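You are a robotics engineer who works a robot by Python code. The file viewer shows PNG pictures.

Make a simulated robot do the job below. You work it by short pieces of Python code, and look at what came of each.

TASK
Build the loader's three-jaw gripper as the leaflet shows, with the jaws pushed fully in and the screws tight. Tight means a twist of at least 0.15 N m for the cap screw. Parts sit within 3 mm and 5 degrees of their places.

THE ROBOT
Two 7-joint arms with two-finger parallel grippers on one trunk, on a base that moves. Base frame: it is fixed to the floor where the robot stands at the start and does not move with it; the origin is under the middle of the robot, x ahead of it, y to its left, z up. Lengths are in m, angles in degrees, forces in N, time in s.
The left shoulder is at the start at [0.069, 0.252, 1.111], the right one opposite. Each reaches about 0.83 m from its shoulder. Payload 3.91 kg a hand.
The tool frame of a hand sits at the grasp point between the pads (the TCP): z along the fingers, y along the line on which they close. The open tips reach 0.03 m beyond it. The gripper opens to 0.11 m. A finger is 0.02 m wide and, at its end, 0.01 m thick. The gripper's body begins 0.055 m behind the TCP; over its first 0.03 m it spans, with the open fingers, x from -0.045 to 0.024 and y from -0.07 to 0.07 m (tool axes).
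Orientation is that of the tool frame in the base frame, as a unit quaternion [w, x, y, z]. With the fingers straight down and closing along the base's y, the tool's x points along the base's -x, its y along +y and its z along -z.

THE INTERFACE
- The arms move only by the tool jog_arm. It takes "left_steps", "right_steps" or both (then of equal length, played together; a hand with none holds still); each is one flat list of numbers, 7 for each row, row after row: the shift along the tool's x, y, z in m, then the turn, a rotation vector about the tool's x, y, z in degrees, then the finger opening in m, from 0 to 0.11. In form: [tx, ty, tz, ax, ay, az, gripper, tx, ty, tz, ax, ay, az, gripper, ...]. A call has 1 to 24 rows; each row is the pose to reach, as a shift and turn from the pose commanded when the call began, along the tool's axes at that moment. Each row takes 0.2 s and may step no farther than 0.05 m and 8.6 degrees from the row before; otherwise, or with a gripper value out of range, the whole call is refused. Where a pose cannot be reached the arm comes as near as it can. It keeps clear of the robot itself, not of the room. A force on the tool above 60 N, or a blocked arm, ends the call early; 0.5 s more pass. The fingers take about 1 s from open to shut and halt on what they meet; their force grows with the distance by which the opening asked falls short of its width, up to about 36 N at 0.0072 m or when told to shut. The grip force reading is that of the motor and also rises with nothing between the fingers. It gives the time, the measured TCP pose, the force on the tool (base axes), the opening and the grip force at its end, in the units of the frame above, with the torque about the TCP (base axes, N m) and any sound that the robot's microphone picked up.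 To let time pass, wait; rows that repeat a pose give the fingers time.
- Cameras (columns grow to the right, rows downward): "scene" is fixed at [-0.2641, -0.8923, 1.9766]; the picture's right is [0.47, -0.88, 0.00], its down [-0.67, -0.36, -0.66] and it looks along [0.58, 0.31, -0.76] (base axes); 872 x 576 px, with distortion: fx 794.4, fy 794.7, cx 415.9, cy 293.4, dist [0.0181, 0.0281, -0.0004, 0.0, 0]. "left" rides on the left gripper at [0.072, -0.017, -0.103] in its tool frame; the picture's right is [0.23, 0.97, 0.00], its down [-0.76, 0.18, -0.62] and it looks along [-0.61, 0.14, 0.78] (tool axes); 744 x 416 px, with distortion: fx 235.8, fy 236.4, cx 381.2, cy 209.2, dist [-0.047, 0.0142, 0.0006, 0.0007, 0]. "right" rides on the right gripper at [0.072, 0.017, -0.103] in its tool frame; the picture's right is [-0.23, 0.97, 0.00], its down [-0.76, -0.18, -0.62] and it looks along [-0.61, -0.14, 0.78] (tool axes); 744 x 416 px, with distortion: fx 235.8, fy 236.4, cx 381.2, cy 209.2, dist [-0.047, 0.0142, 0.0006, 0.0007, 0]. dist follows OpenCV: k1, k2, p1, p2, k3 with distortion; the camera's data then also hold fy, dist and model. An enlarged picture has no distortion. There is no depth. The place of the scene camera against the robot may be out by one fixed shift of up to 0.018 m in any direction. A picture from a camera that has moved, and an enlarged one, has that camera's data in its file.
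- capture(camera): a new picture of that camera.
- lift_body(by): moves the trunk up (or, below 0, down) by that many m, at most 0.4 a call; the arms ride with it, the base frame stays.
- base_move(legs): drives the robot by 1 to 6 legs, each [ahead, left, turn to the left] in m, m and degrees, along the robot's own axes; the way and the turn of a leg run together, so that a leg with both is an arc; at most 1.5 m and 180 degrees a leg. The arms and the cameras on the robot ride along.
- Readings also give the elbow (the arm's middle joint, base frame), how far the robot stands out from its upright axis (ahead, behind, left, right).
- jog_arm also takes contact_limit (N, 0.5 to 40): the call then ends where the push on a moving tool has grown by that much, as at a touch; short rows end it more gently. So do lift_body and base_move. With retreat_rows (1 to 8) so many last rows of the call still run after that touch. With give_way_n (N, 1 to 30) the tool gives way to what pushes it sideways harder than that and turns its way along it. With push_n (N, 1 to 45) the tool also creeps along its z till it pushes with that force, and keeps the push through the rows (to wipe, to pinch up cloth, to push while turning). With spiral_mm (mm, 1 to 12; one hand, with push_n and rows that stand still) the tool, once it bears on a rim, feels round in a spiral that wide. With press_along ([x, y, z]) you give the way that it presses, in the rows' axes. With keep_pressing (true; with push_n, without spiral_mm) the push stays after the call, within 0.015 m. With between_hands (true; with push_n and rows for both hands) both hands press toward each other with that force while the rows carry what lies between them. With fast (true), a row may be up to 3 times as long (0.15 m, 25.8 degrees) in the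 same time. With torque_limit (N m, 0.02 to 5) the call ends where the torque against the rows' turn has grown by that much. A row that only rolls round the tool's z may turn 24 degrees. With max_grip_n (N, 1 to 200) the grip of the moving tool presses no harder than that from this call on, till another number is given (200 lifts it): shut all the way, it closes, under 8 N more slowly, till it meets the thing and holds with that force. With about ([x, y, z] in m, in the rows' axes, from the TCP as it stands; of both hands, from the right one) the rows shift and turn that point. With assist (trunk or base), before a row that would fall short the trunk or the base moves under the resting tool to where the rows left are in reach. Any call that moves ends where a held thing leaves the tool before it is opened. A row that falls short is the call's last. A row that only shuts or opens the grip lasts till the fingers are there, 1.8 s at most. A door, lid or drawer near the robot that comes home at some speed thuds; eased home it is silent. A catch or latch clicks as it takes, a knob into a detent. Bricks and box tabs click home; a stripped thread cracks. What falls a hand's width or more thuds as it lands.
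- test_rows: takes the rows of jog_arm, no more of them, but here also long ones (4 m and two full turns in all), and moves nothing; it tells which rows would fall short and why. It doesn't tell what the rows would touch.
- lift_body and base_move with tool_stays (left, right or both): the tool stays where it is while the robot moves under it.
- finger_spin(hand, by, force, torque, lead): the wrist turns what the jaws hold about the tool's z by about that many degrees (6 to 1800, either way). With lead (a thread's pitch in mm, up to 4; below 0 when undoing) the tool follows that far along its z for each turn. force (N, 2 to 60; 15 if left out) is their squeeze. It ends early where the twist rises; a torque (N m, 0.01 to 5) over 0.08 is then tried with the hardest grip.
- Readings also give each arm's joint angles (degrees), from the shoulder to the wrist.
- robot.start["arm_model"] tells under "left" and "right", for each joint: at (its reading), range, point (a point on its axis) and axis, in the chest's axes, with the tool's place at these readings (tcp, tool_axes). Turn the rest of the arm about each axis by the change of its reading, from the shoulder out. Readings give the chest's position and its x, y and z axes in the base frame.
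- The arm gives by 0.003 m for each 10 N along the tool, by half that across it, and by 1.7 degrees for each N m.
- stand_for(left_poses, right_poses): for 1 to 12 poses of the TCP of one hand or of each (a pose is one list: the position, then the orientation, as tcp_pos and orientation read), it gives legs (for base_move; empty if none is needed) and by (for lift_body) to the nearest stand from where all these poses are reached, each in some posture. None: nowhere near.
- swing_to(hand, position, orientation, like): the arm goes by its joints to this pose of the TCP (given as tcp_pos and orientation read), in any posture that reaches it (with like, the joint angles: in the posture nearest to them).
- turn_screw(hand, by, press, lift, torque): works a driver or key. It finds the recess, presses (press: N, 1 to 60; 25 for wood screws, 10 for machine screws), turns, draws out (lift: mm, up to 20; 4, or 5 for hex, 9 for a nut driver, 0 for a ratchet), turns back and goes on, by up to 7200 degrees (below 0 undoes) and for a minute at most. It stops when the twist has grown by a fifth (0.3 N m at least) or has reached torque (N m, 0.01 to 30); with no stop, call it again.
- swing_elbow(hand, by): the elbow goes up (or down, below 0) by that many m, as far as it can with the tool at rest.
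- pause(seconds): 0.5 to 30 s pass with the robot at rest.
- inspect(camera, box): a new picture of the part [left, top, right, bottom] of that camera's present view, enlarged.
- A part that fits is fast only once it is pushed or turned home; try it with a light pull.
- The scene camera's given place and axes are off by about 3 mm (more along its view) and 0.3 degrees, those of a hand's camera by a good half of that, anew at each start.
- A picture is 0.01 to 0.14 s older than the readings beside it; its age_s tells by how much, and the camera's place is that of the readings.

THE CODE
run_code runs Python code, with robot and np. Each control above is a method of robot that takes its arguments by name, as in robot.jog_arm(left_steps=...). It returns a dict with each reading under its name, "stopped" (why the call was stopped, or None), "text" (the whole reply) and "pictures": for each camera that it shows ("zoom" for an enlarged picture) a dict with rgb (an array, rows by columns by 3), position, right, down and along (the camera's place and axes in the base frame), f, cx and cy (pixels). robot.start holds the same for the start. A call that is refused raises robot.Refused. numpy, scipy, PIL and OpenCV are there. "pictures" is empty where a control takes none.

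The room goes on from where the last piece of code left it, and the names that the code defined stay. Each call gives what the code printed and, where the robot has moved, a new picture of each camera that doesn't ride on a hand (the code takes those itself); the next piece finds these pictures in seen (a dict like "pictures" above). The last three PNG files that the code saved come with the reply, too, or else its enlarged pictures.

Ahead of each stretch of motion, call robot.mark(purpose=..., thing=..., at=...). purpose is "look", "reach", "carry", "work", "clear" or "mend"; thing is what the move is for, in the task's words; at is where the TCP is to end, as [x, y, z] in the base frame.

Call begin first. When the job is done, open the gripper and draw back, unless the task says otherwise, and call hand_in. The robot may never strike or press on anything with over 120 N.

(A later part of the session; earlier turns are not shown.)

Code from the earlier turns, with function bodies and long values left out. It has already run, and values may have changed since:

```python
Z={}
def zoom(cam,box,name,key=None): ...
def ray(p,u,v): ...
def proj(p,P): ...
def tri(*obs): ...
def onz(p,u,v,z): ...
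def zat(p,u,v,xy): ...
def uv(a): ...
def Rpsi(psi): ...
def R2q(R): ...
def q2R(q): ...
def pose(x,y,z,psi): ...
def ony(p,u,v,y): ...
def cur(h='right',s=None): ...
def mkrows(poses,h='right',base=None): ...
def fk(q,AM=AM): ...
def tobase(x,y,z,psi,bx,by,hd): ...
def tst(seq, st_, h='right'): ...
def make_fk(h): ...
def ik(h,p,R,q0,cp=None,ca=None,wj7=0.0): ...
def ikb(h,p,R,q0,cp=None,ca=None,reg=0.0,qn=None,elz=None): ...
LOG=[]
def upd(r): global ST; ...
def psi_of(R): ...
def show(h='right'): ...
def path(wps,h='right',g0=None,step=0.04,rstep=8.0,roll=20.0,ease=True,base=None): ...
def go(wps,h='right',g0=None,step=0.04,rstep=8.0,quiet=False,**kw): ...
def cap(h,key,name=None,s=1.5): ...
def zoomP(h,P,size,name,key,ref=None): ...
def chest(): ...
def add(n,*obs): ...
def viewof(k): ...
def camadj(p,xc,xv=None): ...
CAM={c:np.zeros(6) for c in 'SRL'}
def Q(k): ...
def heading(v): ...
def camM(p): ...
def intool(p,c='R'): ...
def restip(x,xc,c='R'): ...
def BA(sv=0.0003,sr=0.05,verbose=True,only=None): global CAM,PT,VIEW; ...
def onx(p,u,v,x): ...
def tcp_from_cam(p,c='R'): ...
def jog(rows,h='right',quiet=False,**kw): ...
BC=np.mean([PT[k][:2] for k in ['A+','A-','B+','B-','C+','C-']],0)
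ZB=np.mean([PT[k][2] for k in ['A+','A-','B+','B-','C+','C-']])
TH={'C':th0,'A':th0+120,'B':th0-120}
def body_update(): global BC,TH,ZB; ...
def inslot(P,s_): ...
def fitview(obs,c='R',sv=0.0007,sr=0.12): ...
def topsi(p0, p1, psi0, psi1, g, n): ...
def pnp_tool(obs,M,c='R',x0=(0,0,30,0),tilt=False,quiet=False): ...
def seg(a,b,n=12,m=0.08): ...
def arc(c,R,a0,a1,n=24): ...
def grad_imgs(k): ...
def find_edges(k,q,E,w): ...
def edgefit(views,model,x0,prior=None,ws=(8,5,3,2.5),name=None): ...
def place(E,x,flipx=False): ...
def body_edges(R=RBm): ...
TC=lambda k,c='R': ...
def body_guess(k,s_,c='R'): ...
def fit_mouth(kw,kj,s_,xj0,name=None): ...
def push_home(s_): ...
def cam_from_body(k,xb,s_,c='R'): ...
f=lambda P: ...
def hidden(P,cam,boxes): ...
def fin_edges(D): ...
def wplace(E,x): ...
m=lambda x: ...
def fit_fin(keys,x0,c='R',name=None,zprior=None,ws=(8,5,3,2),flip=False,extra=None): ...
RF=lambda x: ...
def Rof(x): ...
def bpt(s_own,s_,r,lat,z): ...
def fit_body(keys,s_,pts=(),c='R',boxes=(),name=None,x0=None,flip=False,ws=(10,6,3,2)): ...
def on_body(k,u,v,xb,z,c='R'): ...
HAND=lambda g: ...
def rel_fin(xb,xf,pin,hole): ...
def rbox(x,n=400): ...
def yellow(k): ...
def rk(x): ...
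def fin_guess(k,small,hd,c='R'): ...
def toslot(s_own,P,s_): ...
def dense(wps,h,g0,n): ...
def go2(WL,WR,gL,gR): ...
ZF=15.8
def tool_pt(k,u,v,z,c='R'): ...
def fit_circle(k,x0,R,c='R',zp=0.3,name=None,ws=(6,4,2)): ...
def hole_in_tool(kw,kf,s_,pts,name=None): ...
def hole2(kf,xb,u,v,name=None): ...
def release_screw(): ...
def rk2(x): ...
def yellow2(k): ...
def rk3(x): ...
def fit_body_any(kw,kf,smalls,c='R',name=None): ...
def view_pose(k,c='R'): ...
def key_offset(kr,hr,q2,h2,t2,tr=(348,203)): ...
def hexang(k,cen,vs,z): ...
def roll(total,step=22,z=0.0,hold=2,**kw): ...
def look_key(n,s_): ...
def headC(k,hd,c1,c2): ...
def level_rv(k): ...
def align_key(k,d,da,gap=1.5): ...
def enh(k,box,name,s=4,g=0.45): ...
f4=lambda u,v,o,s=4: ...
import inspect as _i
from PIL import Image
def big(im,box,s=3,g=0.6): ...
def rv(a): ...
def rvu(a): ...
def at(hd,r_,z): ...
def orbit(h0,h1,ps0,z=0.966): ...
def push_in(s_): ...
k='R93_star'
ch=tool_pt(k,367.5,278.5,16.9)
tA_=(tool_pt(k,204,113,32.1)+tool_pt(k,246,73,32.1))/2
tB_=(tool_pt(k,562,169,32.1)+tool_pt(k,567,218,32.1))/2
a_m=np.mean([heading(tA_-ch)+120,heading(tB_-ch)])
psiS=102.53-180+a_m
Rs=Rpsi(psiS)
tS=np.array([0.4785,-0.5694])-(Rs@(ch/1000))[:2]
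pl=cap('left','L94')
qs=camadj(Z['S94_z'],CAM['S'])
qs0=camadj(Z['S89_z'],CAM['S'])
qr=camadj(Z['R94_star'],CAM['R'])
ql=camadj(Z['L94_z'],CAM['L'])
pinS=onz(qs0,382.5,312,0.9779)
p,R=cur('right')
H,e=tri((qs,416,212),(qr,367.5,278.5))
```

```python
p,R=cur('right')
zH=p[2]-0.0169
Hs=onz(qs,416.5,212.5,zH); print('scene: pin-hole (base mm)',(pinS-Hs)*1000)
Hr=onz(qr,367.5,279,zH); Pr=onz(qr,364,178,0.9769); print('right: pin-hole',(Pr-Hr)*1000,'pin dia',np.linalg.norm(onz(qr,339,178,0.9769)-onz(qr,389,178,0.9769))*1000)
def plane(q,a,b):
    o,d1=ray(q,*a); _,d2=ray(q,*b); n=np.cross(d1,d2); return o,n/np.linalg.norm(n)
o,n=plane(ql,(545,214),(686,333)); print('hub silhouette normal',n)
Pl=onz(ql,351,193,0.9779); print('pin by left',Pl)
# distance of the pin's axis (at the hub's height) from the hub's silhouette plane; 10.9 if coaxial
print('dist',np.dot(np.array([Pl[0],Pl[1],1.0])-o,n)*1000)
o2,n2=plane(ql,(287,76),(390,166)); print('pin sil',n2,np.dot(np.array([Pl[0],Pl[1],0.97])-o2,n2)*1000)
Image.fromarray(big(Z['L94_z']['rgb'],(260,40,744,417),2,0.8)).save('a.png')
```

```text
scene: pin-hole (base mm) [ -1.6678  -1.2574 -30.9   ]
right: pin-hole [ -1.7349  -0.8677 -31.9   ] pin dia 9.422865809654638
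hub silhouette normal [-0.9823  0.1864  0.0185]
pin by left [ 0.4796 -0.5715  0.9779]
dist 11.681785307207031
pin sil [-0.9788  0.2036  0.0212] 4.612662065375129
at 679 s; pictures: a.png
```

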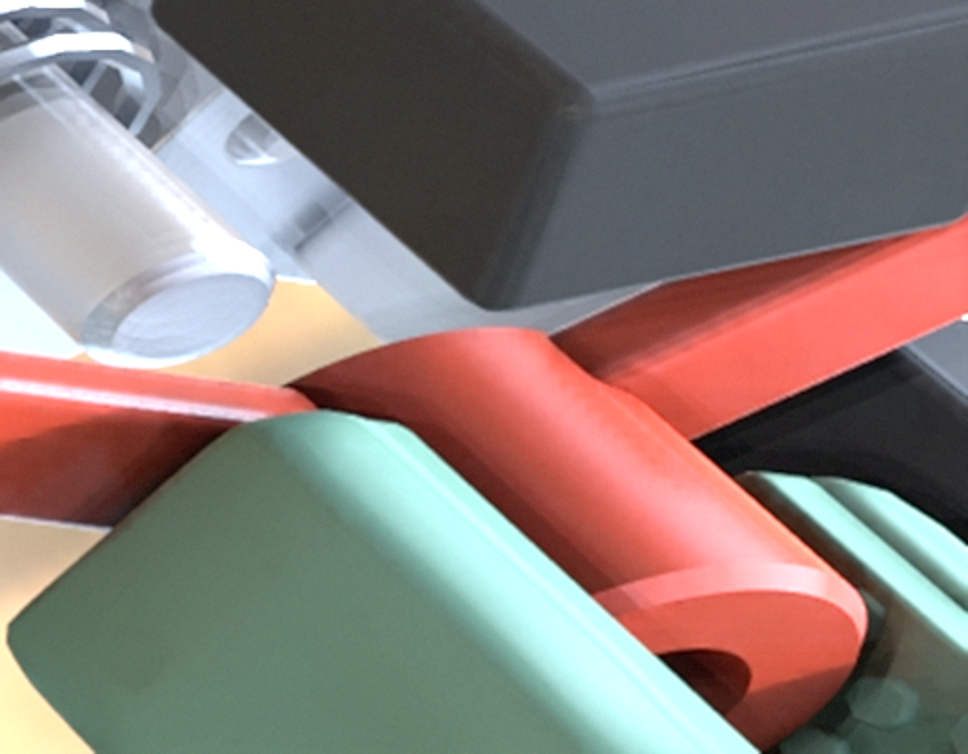

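```python
p,R=cur('right')
dt=R.T@np.array([-0.0012,-0.0010,0])
robot.mark(purpose='carry',thing='red star',at=[0.4785,-0.5704,0.998])
zs=[0.003,0.006,0.009,0.011,0.0125,0.014,0.016,0.019,0.022,0.025,0.027,0.027]
r=jog([[dt[0],dt[1],z,0,0,0,0] for z in zs],contact_limit=3)
zoom('right',[310,115,450,225],'a.png','R95_star')
zoom('scene',[420,290,490,345],'b.png','S95_z')
pl=cap('left','L95'); zoomP('left',[*BC,0.970],70,'c.png','L95_z',pl)
```

```text
right t 682.4 p [ 0.4776 -0.5704  1.0017] psi 13.33 tilt [0.11 0.01] F [-0.2, 0.2, 0.0] gap 0.0205 gf 23.1 q [118.8, 37.4, -87.5, 116.9, -85.1, 92.8, -114.1] stopped stopped in row 12 (right hand): the force on the tool changed by as much as was asked; the commanded pose now lies on the row's line, as far along as the tool got
at 682 s; pictures: scene, a.png, b.png, c.png
```

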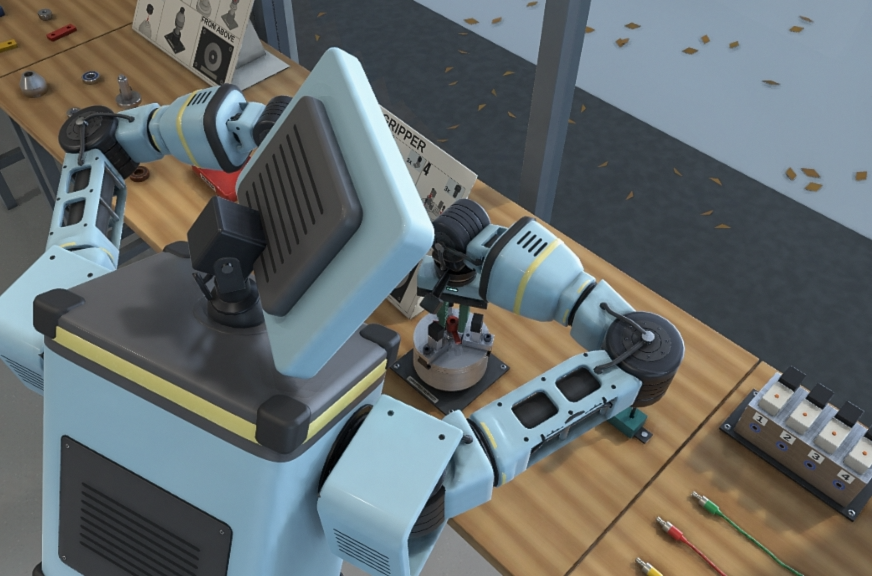

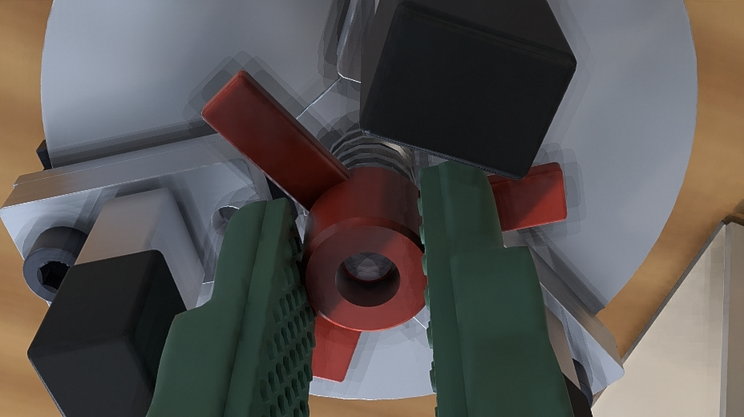

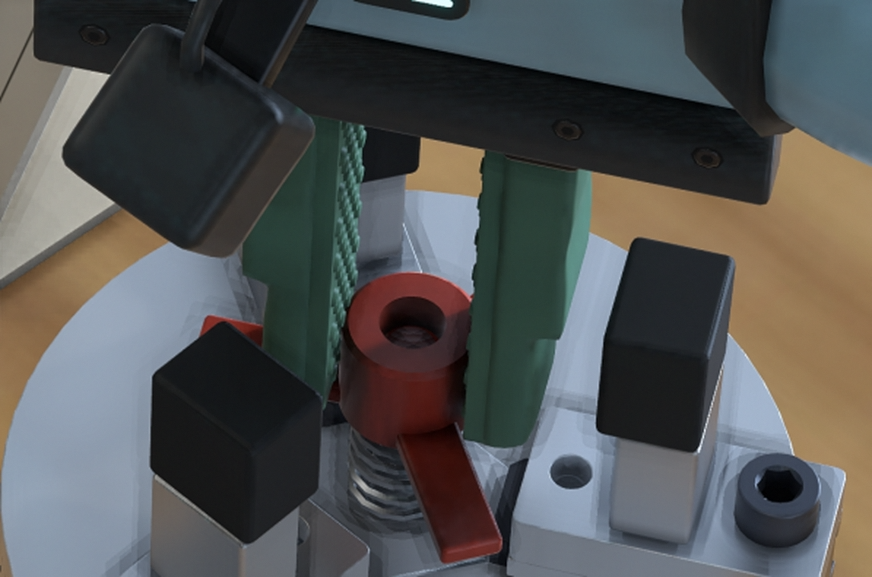

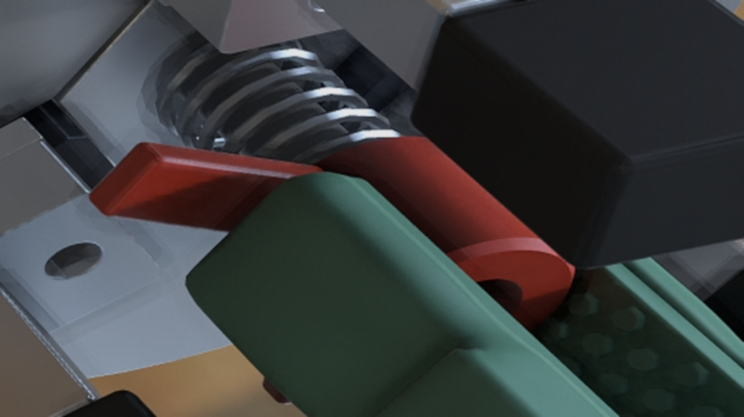

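```python
ql4=camadj(Z['L94_z'],CAM['L']); ql5=camadj(Z['L95_z'],CAM['L'])
def circ(q,c,r_,z): 
    a=np.radians(np.arange(0,360,3)); return proj(q,np.c_[c[0]+r_*np.cos(a),c[1]+r_*np.sin(a),np.full(len(a),z)])
import cv2
def over(k,q,items,s=2,box=None):
    im=np.array(Image.fromarray(Z[k]['rgb']).resize((Z[k]['rgb'].shape[1]*s,Z[k]['rgb'].shape[0]*s),Image.BICUBIC)); im=(np.clip(im/255*1.5,0,1)**0.8*255).astype(np.uint8)
    for c,r_,z,col in items:
        cv2.polylines(im,[np.int32(circ(q,c,r_,z)*s*16)],True,col,1,cv2.LINE_AA,4)
    if box: im=im[box[1]*s:box[3]*s,box[0]*s:box[2]*s]
    return im
it=[(Pl,0.0047,0.9769,(0,255,0)),(Pl,0.0085,0.962,(0,255,255)),(Pl,0.0085,0.965,(255,255,0))]
Image.fromarray(over('L94_z',ql4,it,3,(130,0,450,240))).save('a.png')
it=[(Pl,0.0109,0.965,(255,255,0)),(Pl,0.0109,0.9835,(0,255,0))]
Image.fromarray(over('L95_z',ql5,it,2,(130,20,620,350))).save('b.png')
qs5=camadj(Z['S95_z'],CAM['S'])
Hh=zat(qs5,412,322,pinS[:2]); print('hub top',Hh)
za=Hh[2]-0.0152
c1=onz(qs5,443,557,za); c2=onz(qs5,500,548,za); print('arm heading by scene',heading((c1+c2)/2-pinS),np.linalg.norm(((c1+c2)/2-pinS)[:2]))
e1=onz(qs5,401,436,za); e2=onz(qs5,456,426,za); print(heading(c1-e1),heading(c2-e2))
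qr5=camadj(Z['R95_star'],CAM['R']); p,R=cur('right')
cc=onz(qr5,367.5,279,p[2]-0.0169)
for a,b in (((202,113),(245,73)),((562,169),(567,218))):
    t=(onz(qr5,*a,p[2]-0.0321)+onz(qr5,*b,p[2]-0.0321))/2; print('arm by right',heading(t-cc))
```

```text
hub top [ 0.4784 -0.5694  0.9847]
arm heading by scene -137.48668777831702 0.03441675842834558
-138.41637331378874 -138.08802626536803
arm by right -137.3849653309198
arm by right 102.24527870865286
at 682 s; pictures: a.png, b.png
```

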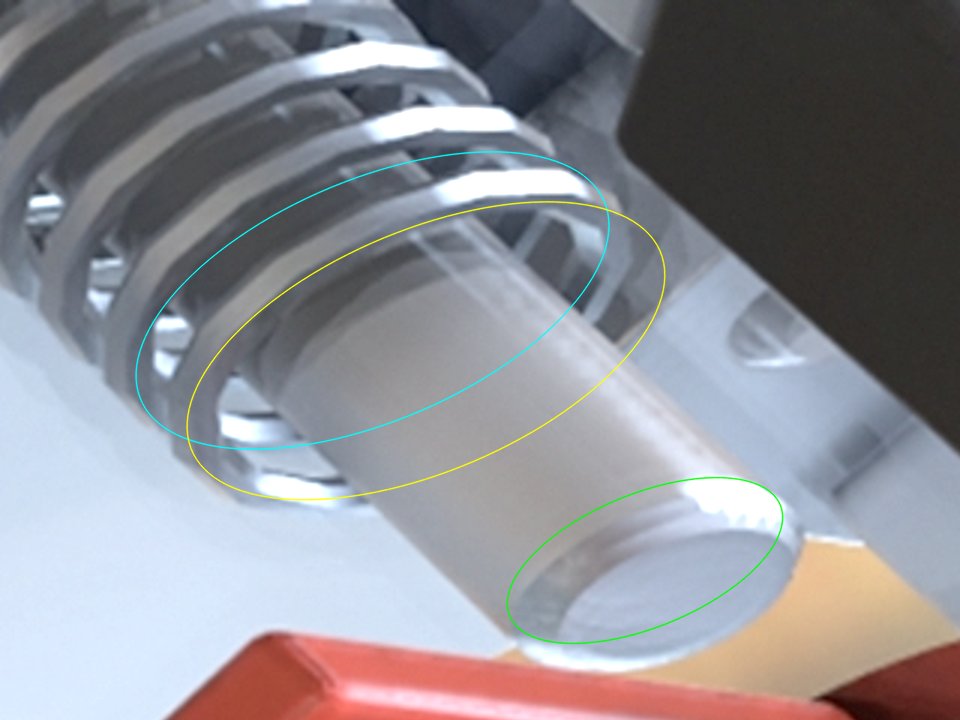

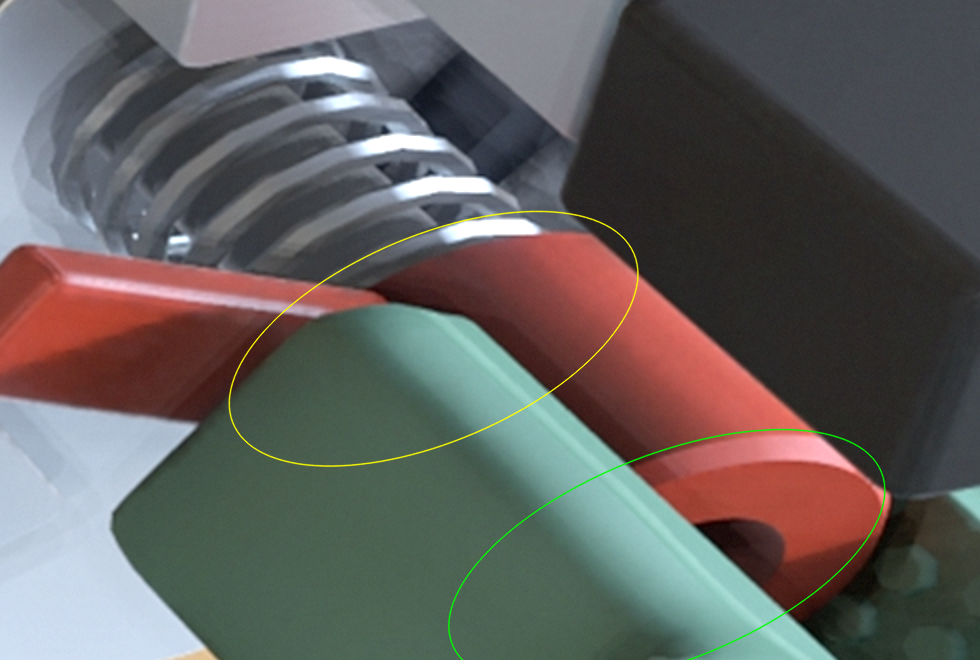

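```python
p,R=cur('right')
robot.mark(purpose='clear',thing='red star',at=[float(p[0]),float(p[1]),1.075])
r=jog([[0,0,0,0,0,0,0.028],[0,0,-0.008,0,0,0,0.028],[0,0,-0.025,0,0,0,0.028],[0,0,-0.045,0,0,0,0.028],[0,0,-0.075,0,0,0,0.05]])
zoom('right',[300,60,470,190],'a.png','R96_z')
zoom('scene',[400,280,520,360],'b.png','S96_z')
pl=cap('left','L96'); zoomP('left',[*BC,0.965],130,'c.png','L96_z',pl)
```

```text
right t 684.2 p [ 0.4788 -0.5706  1.0765] psi 13.33 tilt [0.11 0.01] F [0.2, -0.1, -0.6] gap 0.0495 gf 0.0 q [125.1, 36.1, -81.7, 113.6, -76.7, 99.5, -114.5] stopped None
at 684 s; pictures: scene, a.png, b.png, c.png
```

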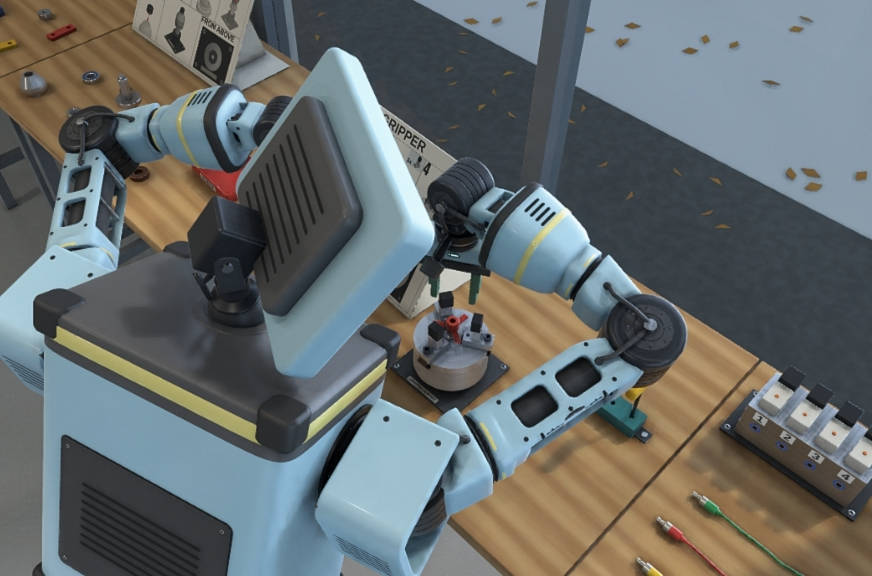

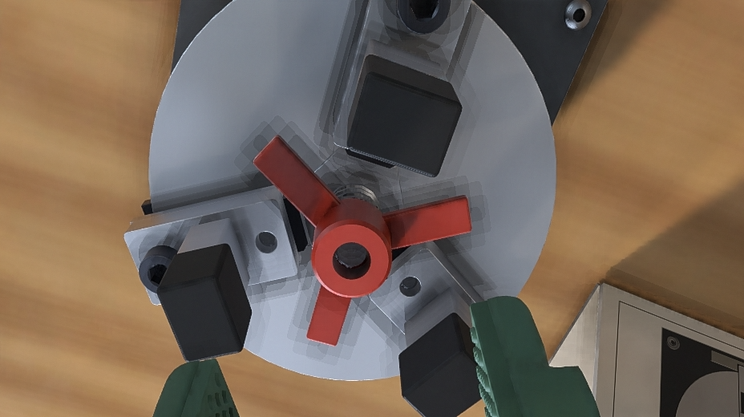

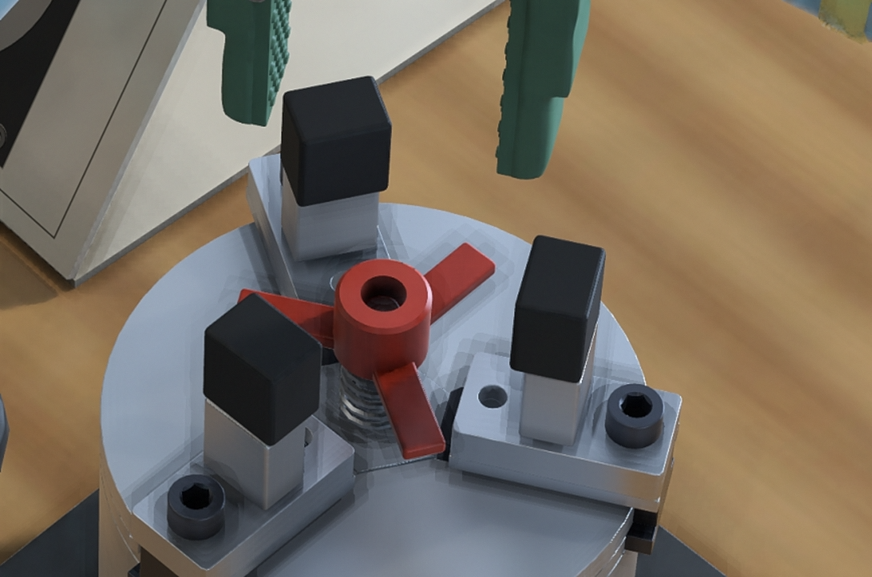

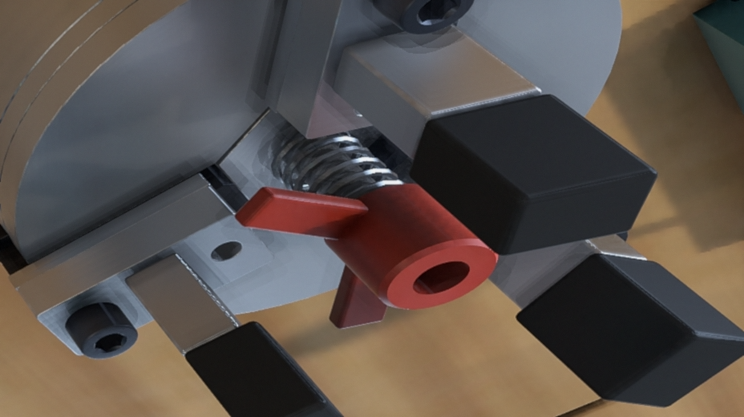

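```python
q=camadj(Z['S96_z'],CAM['S'])
Hh=zat(q,383.5,293,pinS[:2]); print('hub top',Hh)
za=Hh[2]-0.0152
for a,b in (((405,456),(445,450)),((467,242),(495,265))):
    t=(onz(q,*a,za)+onz(q,*b,za))/2; print('arm',heading(t-pinS),np.linalg.norm((t-pinS)[:2]))
print('B small hole',inslot(onz(q,492.5,396,ZB+ZF/1000),'B'))
for s_,px in (('B',(635.5,406)),('A',(195.5,496))):
    P=zat(q,*px,BC+0.0597*uv(TH[s_])); print(s_,'head',inslot(P,s_))
qr=camadj(Z['R96_z'],CAM['R'])
c=onz(qr,351,260.5,Hh[2]); print('hole by right',c)
for a,b in (((253,161),(276,138)),((467,200),(471,230)),((307,338),(337,345))):
    t=(onz(qr,*a,za)+onz(qr,*b,za))/2; print('arm',heading(t-c),np.linalg.norm((t-c)[:2]))
for s_,px in (('B',(266,242)),('C',(409.5,286))):
    P=onz(qr,*px,ZB+ZF/1000); print(s_,'small hole',np.linalg.norm((P-c)[:2])*1000,heading(P-c))
dA=np.abs(Z['S96_z']['rgb'].astype(int)-Z['S89_z']['rgb'].astype(int)).max(2)
Image.fromarray(np.uint8(np.clip(dA*4,0,255))).save('a.png')
```

```text
hub top [ 0.4784 -0.5695  0.9847]
arm -137.42575086019679 0.034868906229548725
arm -16.68426654074023 0.03390549105861268
B small hole [26.7   0.07 15.8 ]
B head [59.54 -0.02 23.55]
A head [59.82 -0.12 23.84]
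hole by right [ 0.4781 -0.5697  0.9847]
arm -136.48167871406199 0.033410597216269024
arm 102.1229419519051 0.03367431477029805
arm -16.05764070772528 0.03376230626696174
B small hole 26.834603177823407 -77.43097434873307
C small hole 26.961010594862 42.41225976531921
at 684 s; pictures: a.png
```

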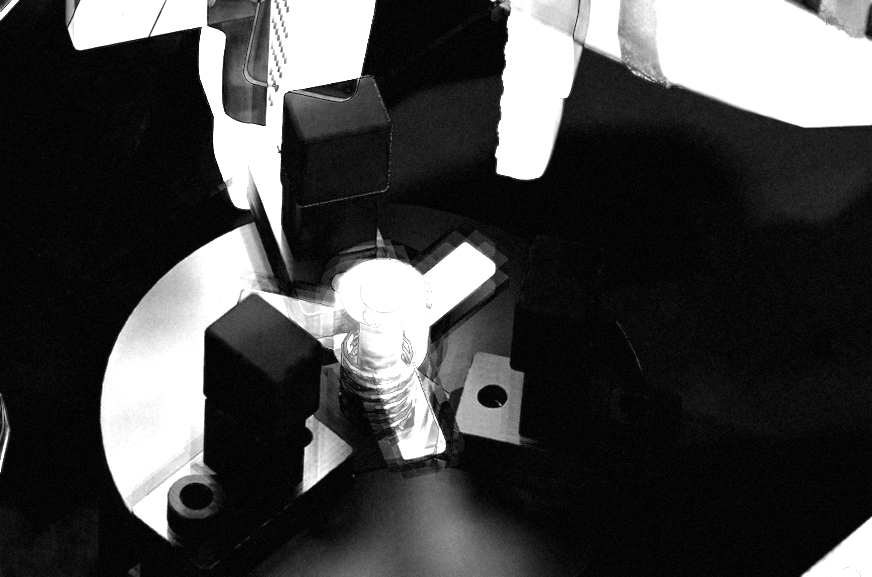

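```python
im=Z['L2_leaf']['rgb']
Image.fromarray(big(im,(180,40,600,380),3,0.8)).save('a.png')
# cap top corners in the real scene
for s_,cs in (('B',((537,235),(605,250),(585,324),(517,305))),('C',((283,92),(374,75),(391,124),(300,143))),('A',((251,293),(321,343),(273,384),(204,332)))):
    print(s_,[np.round(inslot(onz(q,*c_,1.002),s_),1) for c_ in cs])
```

```text
B [array([31.6, 11.7, 61.7]), array([47.2, 11.5, 61.7]), array([ 47.4, -10.4,  61.7]), array([31.8, -9.2, 61.7])]
C [array([49.2, 10.4, 61.7]), array([ 49. , -11.3,  61.7]), array([ 33.9, -10.8,  61.7]), array([33.5, 10.8, 61.7])]
A [array([ 31.8, -11.5,  61.7]), array([30.8,  9.2, 61.7]), array([46.6,  9.8, 61.7]), array([ 47.1, -11. ,  61.7])]
at 684 s; pictures: a.png
```

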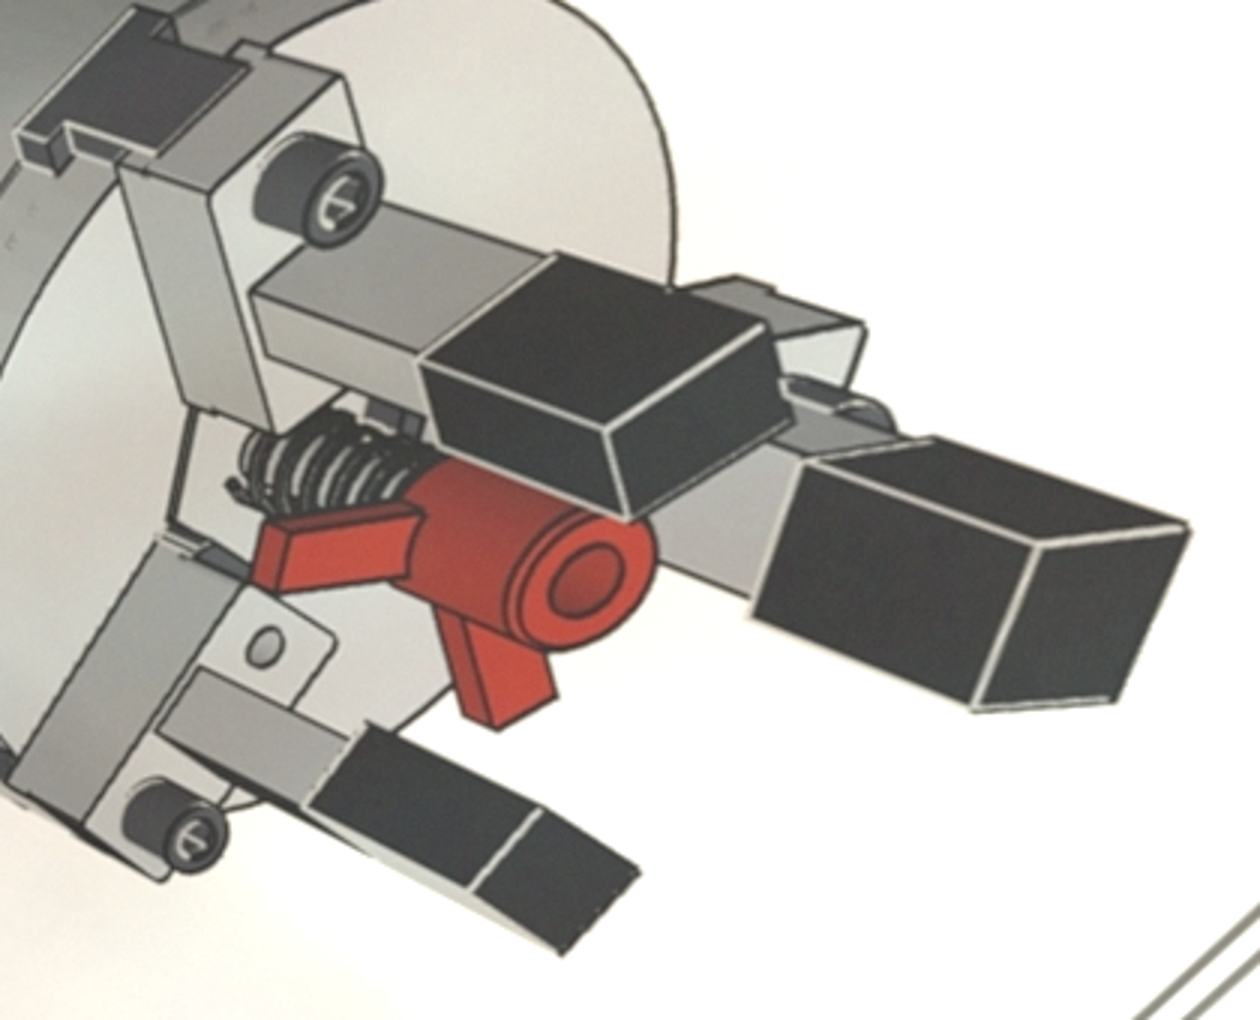

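```python
def W(hd,r_,l,z): return [*(r_*uv(hd)+l*uv(hd+90)),z]
zc=62.7
obs=[(W(0,47.7,10.7,zc),(605,430)),(W(0,47.7,-10.7,zc),(767,325)),(W(0,32.3,10.7,zc),(628,517)),(W(0,32.3,-10.7,zc),(792,420)),
(W(120,32.3,-10.7,zc),(540,808)),(W(120,47.7,-10.7,zc),(472,888)),(W(120,32.3,10.7,zc),(640,873)),(W(120,47.7,10.7,zc),(563,953)),
(W(-120,32.3,10.7,zc),(1037,543)),(W(-120,47.7,10.7,zc),(1188,525)),(W(-120,32.3,-10.7,zc),(975,708)),(W(-120,47.7,-10.7,zc),(1116,700)),
(W(0,59.7,0,23.7),(341,197)),(W(120,59.7,0,23.7),(197,838)),(W(120,26.7,0,15.8),(265,647))]
X=np.array([o[0] for o in obs]); U=np.array([o[1] for o in obs],float)
A=[];b=[]
for x,(u,v) in zip(X,U):
    A.append([*x,1,0,0,0,0,*(-u*x)]); b.append(u); A.append([0,0,0,0,*x,1,*(-v*x)]); b.append(v)
m=np.append(np.linalg.lstsq(np.array(A),np.array(b),rcond=None)[0],1).reshape(3,4)
pj=lambda x:(lambda h:h[:2]/h[2])(m@np.append(x,1))
print(np.round([np.linalg.norm(pj(x)-u) for x,u in zip(X,U)],1))
zs=np.arange(25,55,0.1); e=[np.linalg.norm(pj([0,0,z])-[587,580]) for z in zs]
print('leaflet hub top over body %.1f mm (miss %.1f px); built %.1f mm'%(zs[np.argmin(e)],min(e),(Hh[2]-ZB)*1000))
```

```text
[2.2 3.6 3.  5.1 2.2 1.8 3.9 1.9 7.6 3.7 4.  4.1 0.8 1.8 2.1]
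leaflet hub top over body 43.1 mm (miss 0.8 px); built 44.4 mm
at 684 s; pictures: none, as the robot has not moved
```

```python
robot.mark(purpose='clear',thing="loader's gripper",at=[0.39,-0.70,1.14])
r=go([((0.465,-0.590,1.110),10,0.06),((0.395,-0.690,1.140),0,0.07),((0.390,-0.700,1.140),0,0.07)],'right',g0=0.05)
ps=cap('scene','S97')
Image.fromarray(robot.start['pictures']['scene']['rgb']).save('a.png')
zoom('scene',[400,280,520,360],'b.png','S97_z')
pp=cap('right','R97','c.png')
```

```text
right t 686.2 p [ 0.3895 -0.7003  1.141 ] psi -0.00 tilt [-0.11  0.34] F [-0.1, 0.2, 0.4] gap 0.0697 gf 0.1 q [131.3, 61.4, -71.5, 128.9, -61.8, 109.6, -106.8] stopped None
at 686 s; pictures: scene, a.png, b.png, c.png
```

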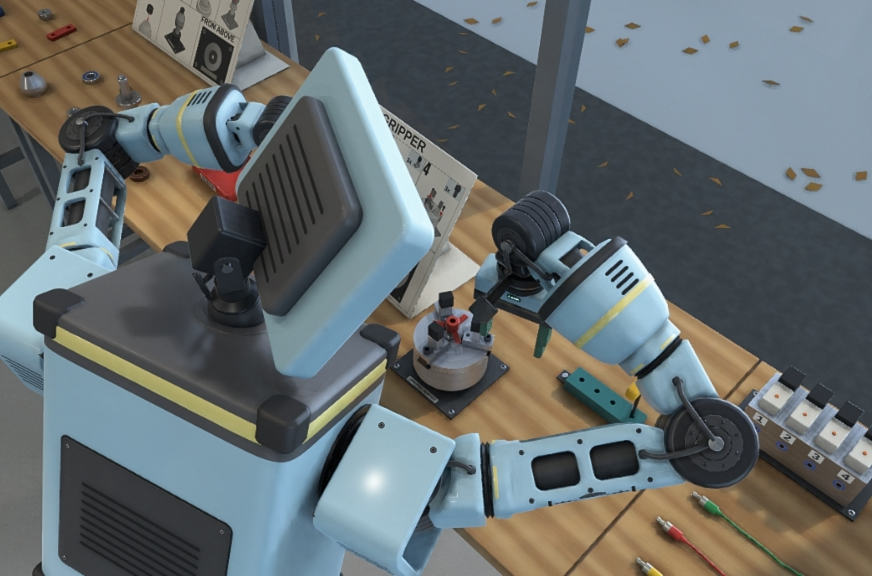

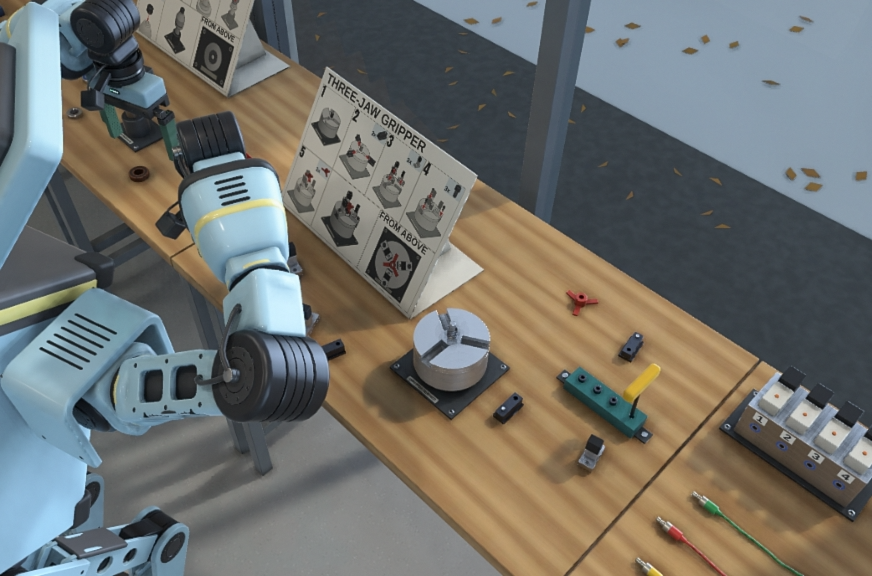

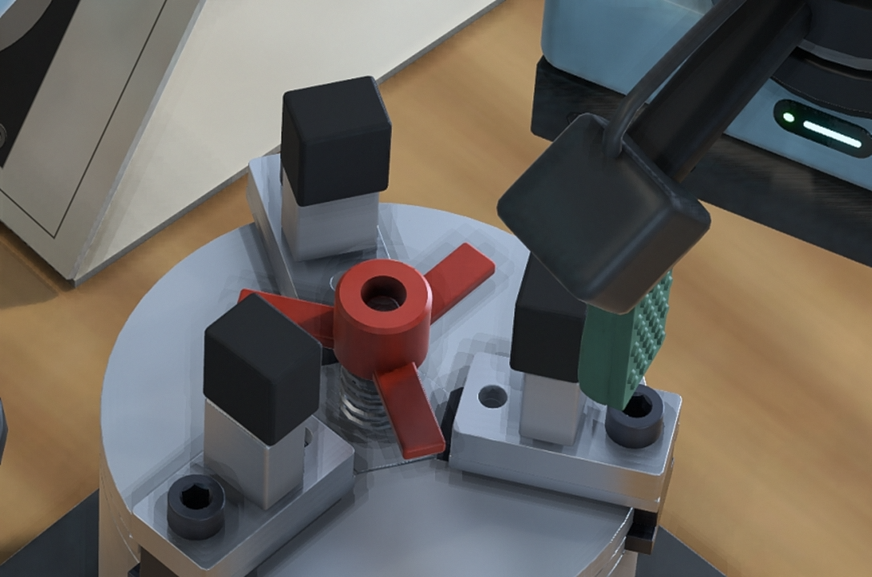

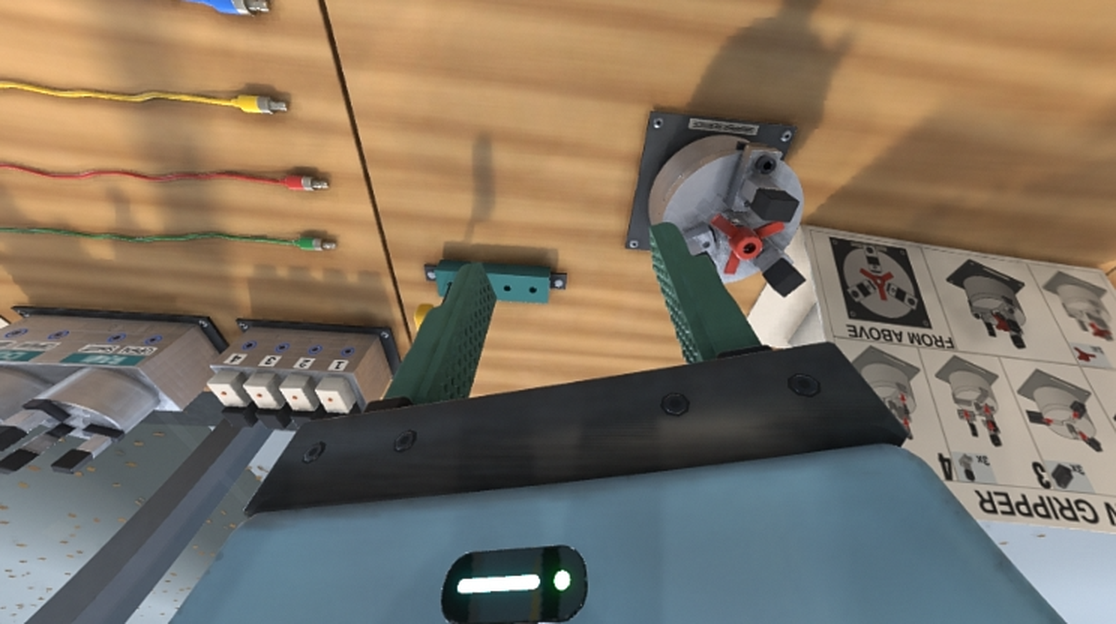

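```python
keys=set()
for r in LOG: keys|=set(r.keys())
print(sorted(keys))
for r in LOG:
    t=r.get('text','').lower()
    if any(w in t for w in ('sound','crack','thud','click','heard')): print(r['t'],[l for l in t.split('\n') if any(w in l for w in ('sound','crack','thud','click','heard'))])
print(sorted({str(r.get('stopped'))[:90].split('): ')[-1] for r in LOG}))
print('largest force read',max(np.linalg.norm(r[h+'_wrist_force']) for r in LOG for h in ('left','right') if h+'_wrist_force' in r))
```

```text
['chest axes', 'chest position', 'heard', "left joints allow a turn about the tool's z of", 'left_elbow', 'left_finger_force', 'left_finger_gap', 'left_joint angles', 'left_mean force', 'left_orientation', 'left_tcp_pos', 'left_wrist_force', 'left_wrist_torque', "right joints allow a turn about the tool's z of", 'right_elbow', 'right_finger_force', 'right_finger_gap', 'right_joint angles', 'right_mean force', 'right_orientation', 'right_tcp_pos', 'right_wrist_force', 'right_wrist_torque', 'robot x, y, heading', 'stands out', 'stopped', 'stopped in row 10 (right hand)', 'stopped in row 11 (right hand)', 'stopped in row 12 (right hand)', 'stopped in row 14 (right hand)', 'stopped in row 6 (right hand)', 'stopped in row 7 (right hand)', 'stopped in row 8 (right hand)', 'stopped in row 9 (left hand)', 'stopped in row 9 (right hand)', 't', 'text', 'the right tool went since the first touch', 'trunk travel left (down, up)', 'turned']
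682.4 ['heard: snap']
['None', 'the bit has found no recess', 'the force on the tool changed by as much as was asked; the', 'the force on the tool changed by as much as was asked; the ', 'the force on the tool changed by as much as was asked; the c', 'the torque grew by the amount asked; the commanded pose is ', 'the twist has grown']
largest force read 27.11567812170664
at 686 s; pictures: none, as the robot has not moved
```

Request:
hand_in()

```text
Handed in.
```

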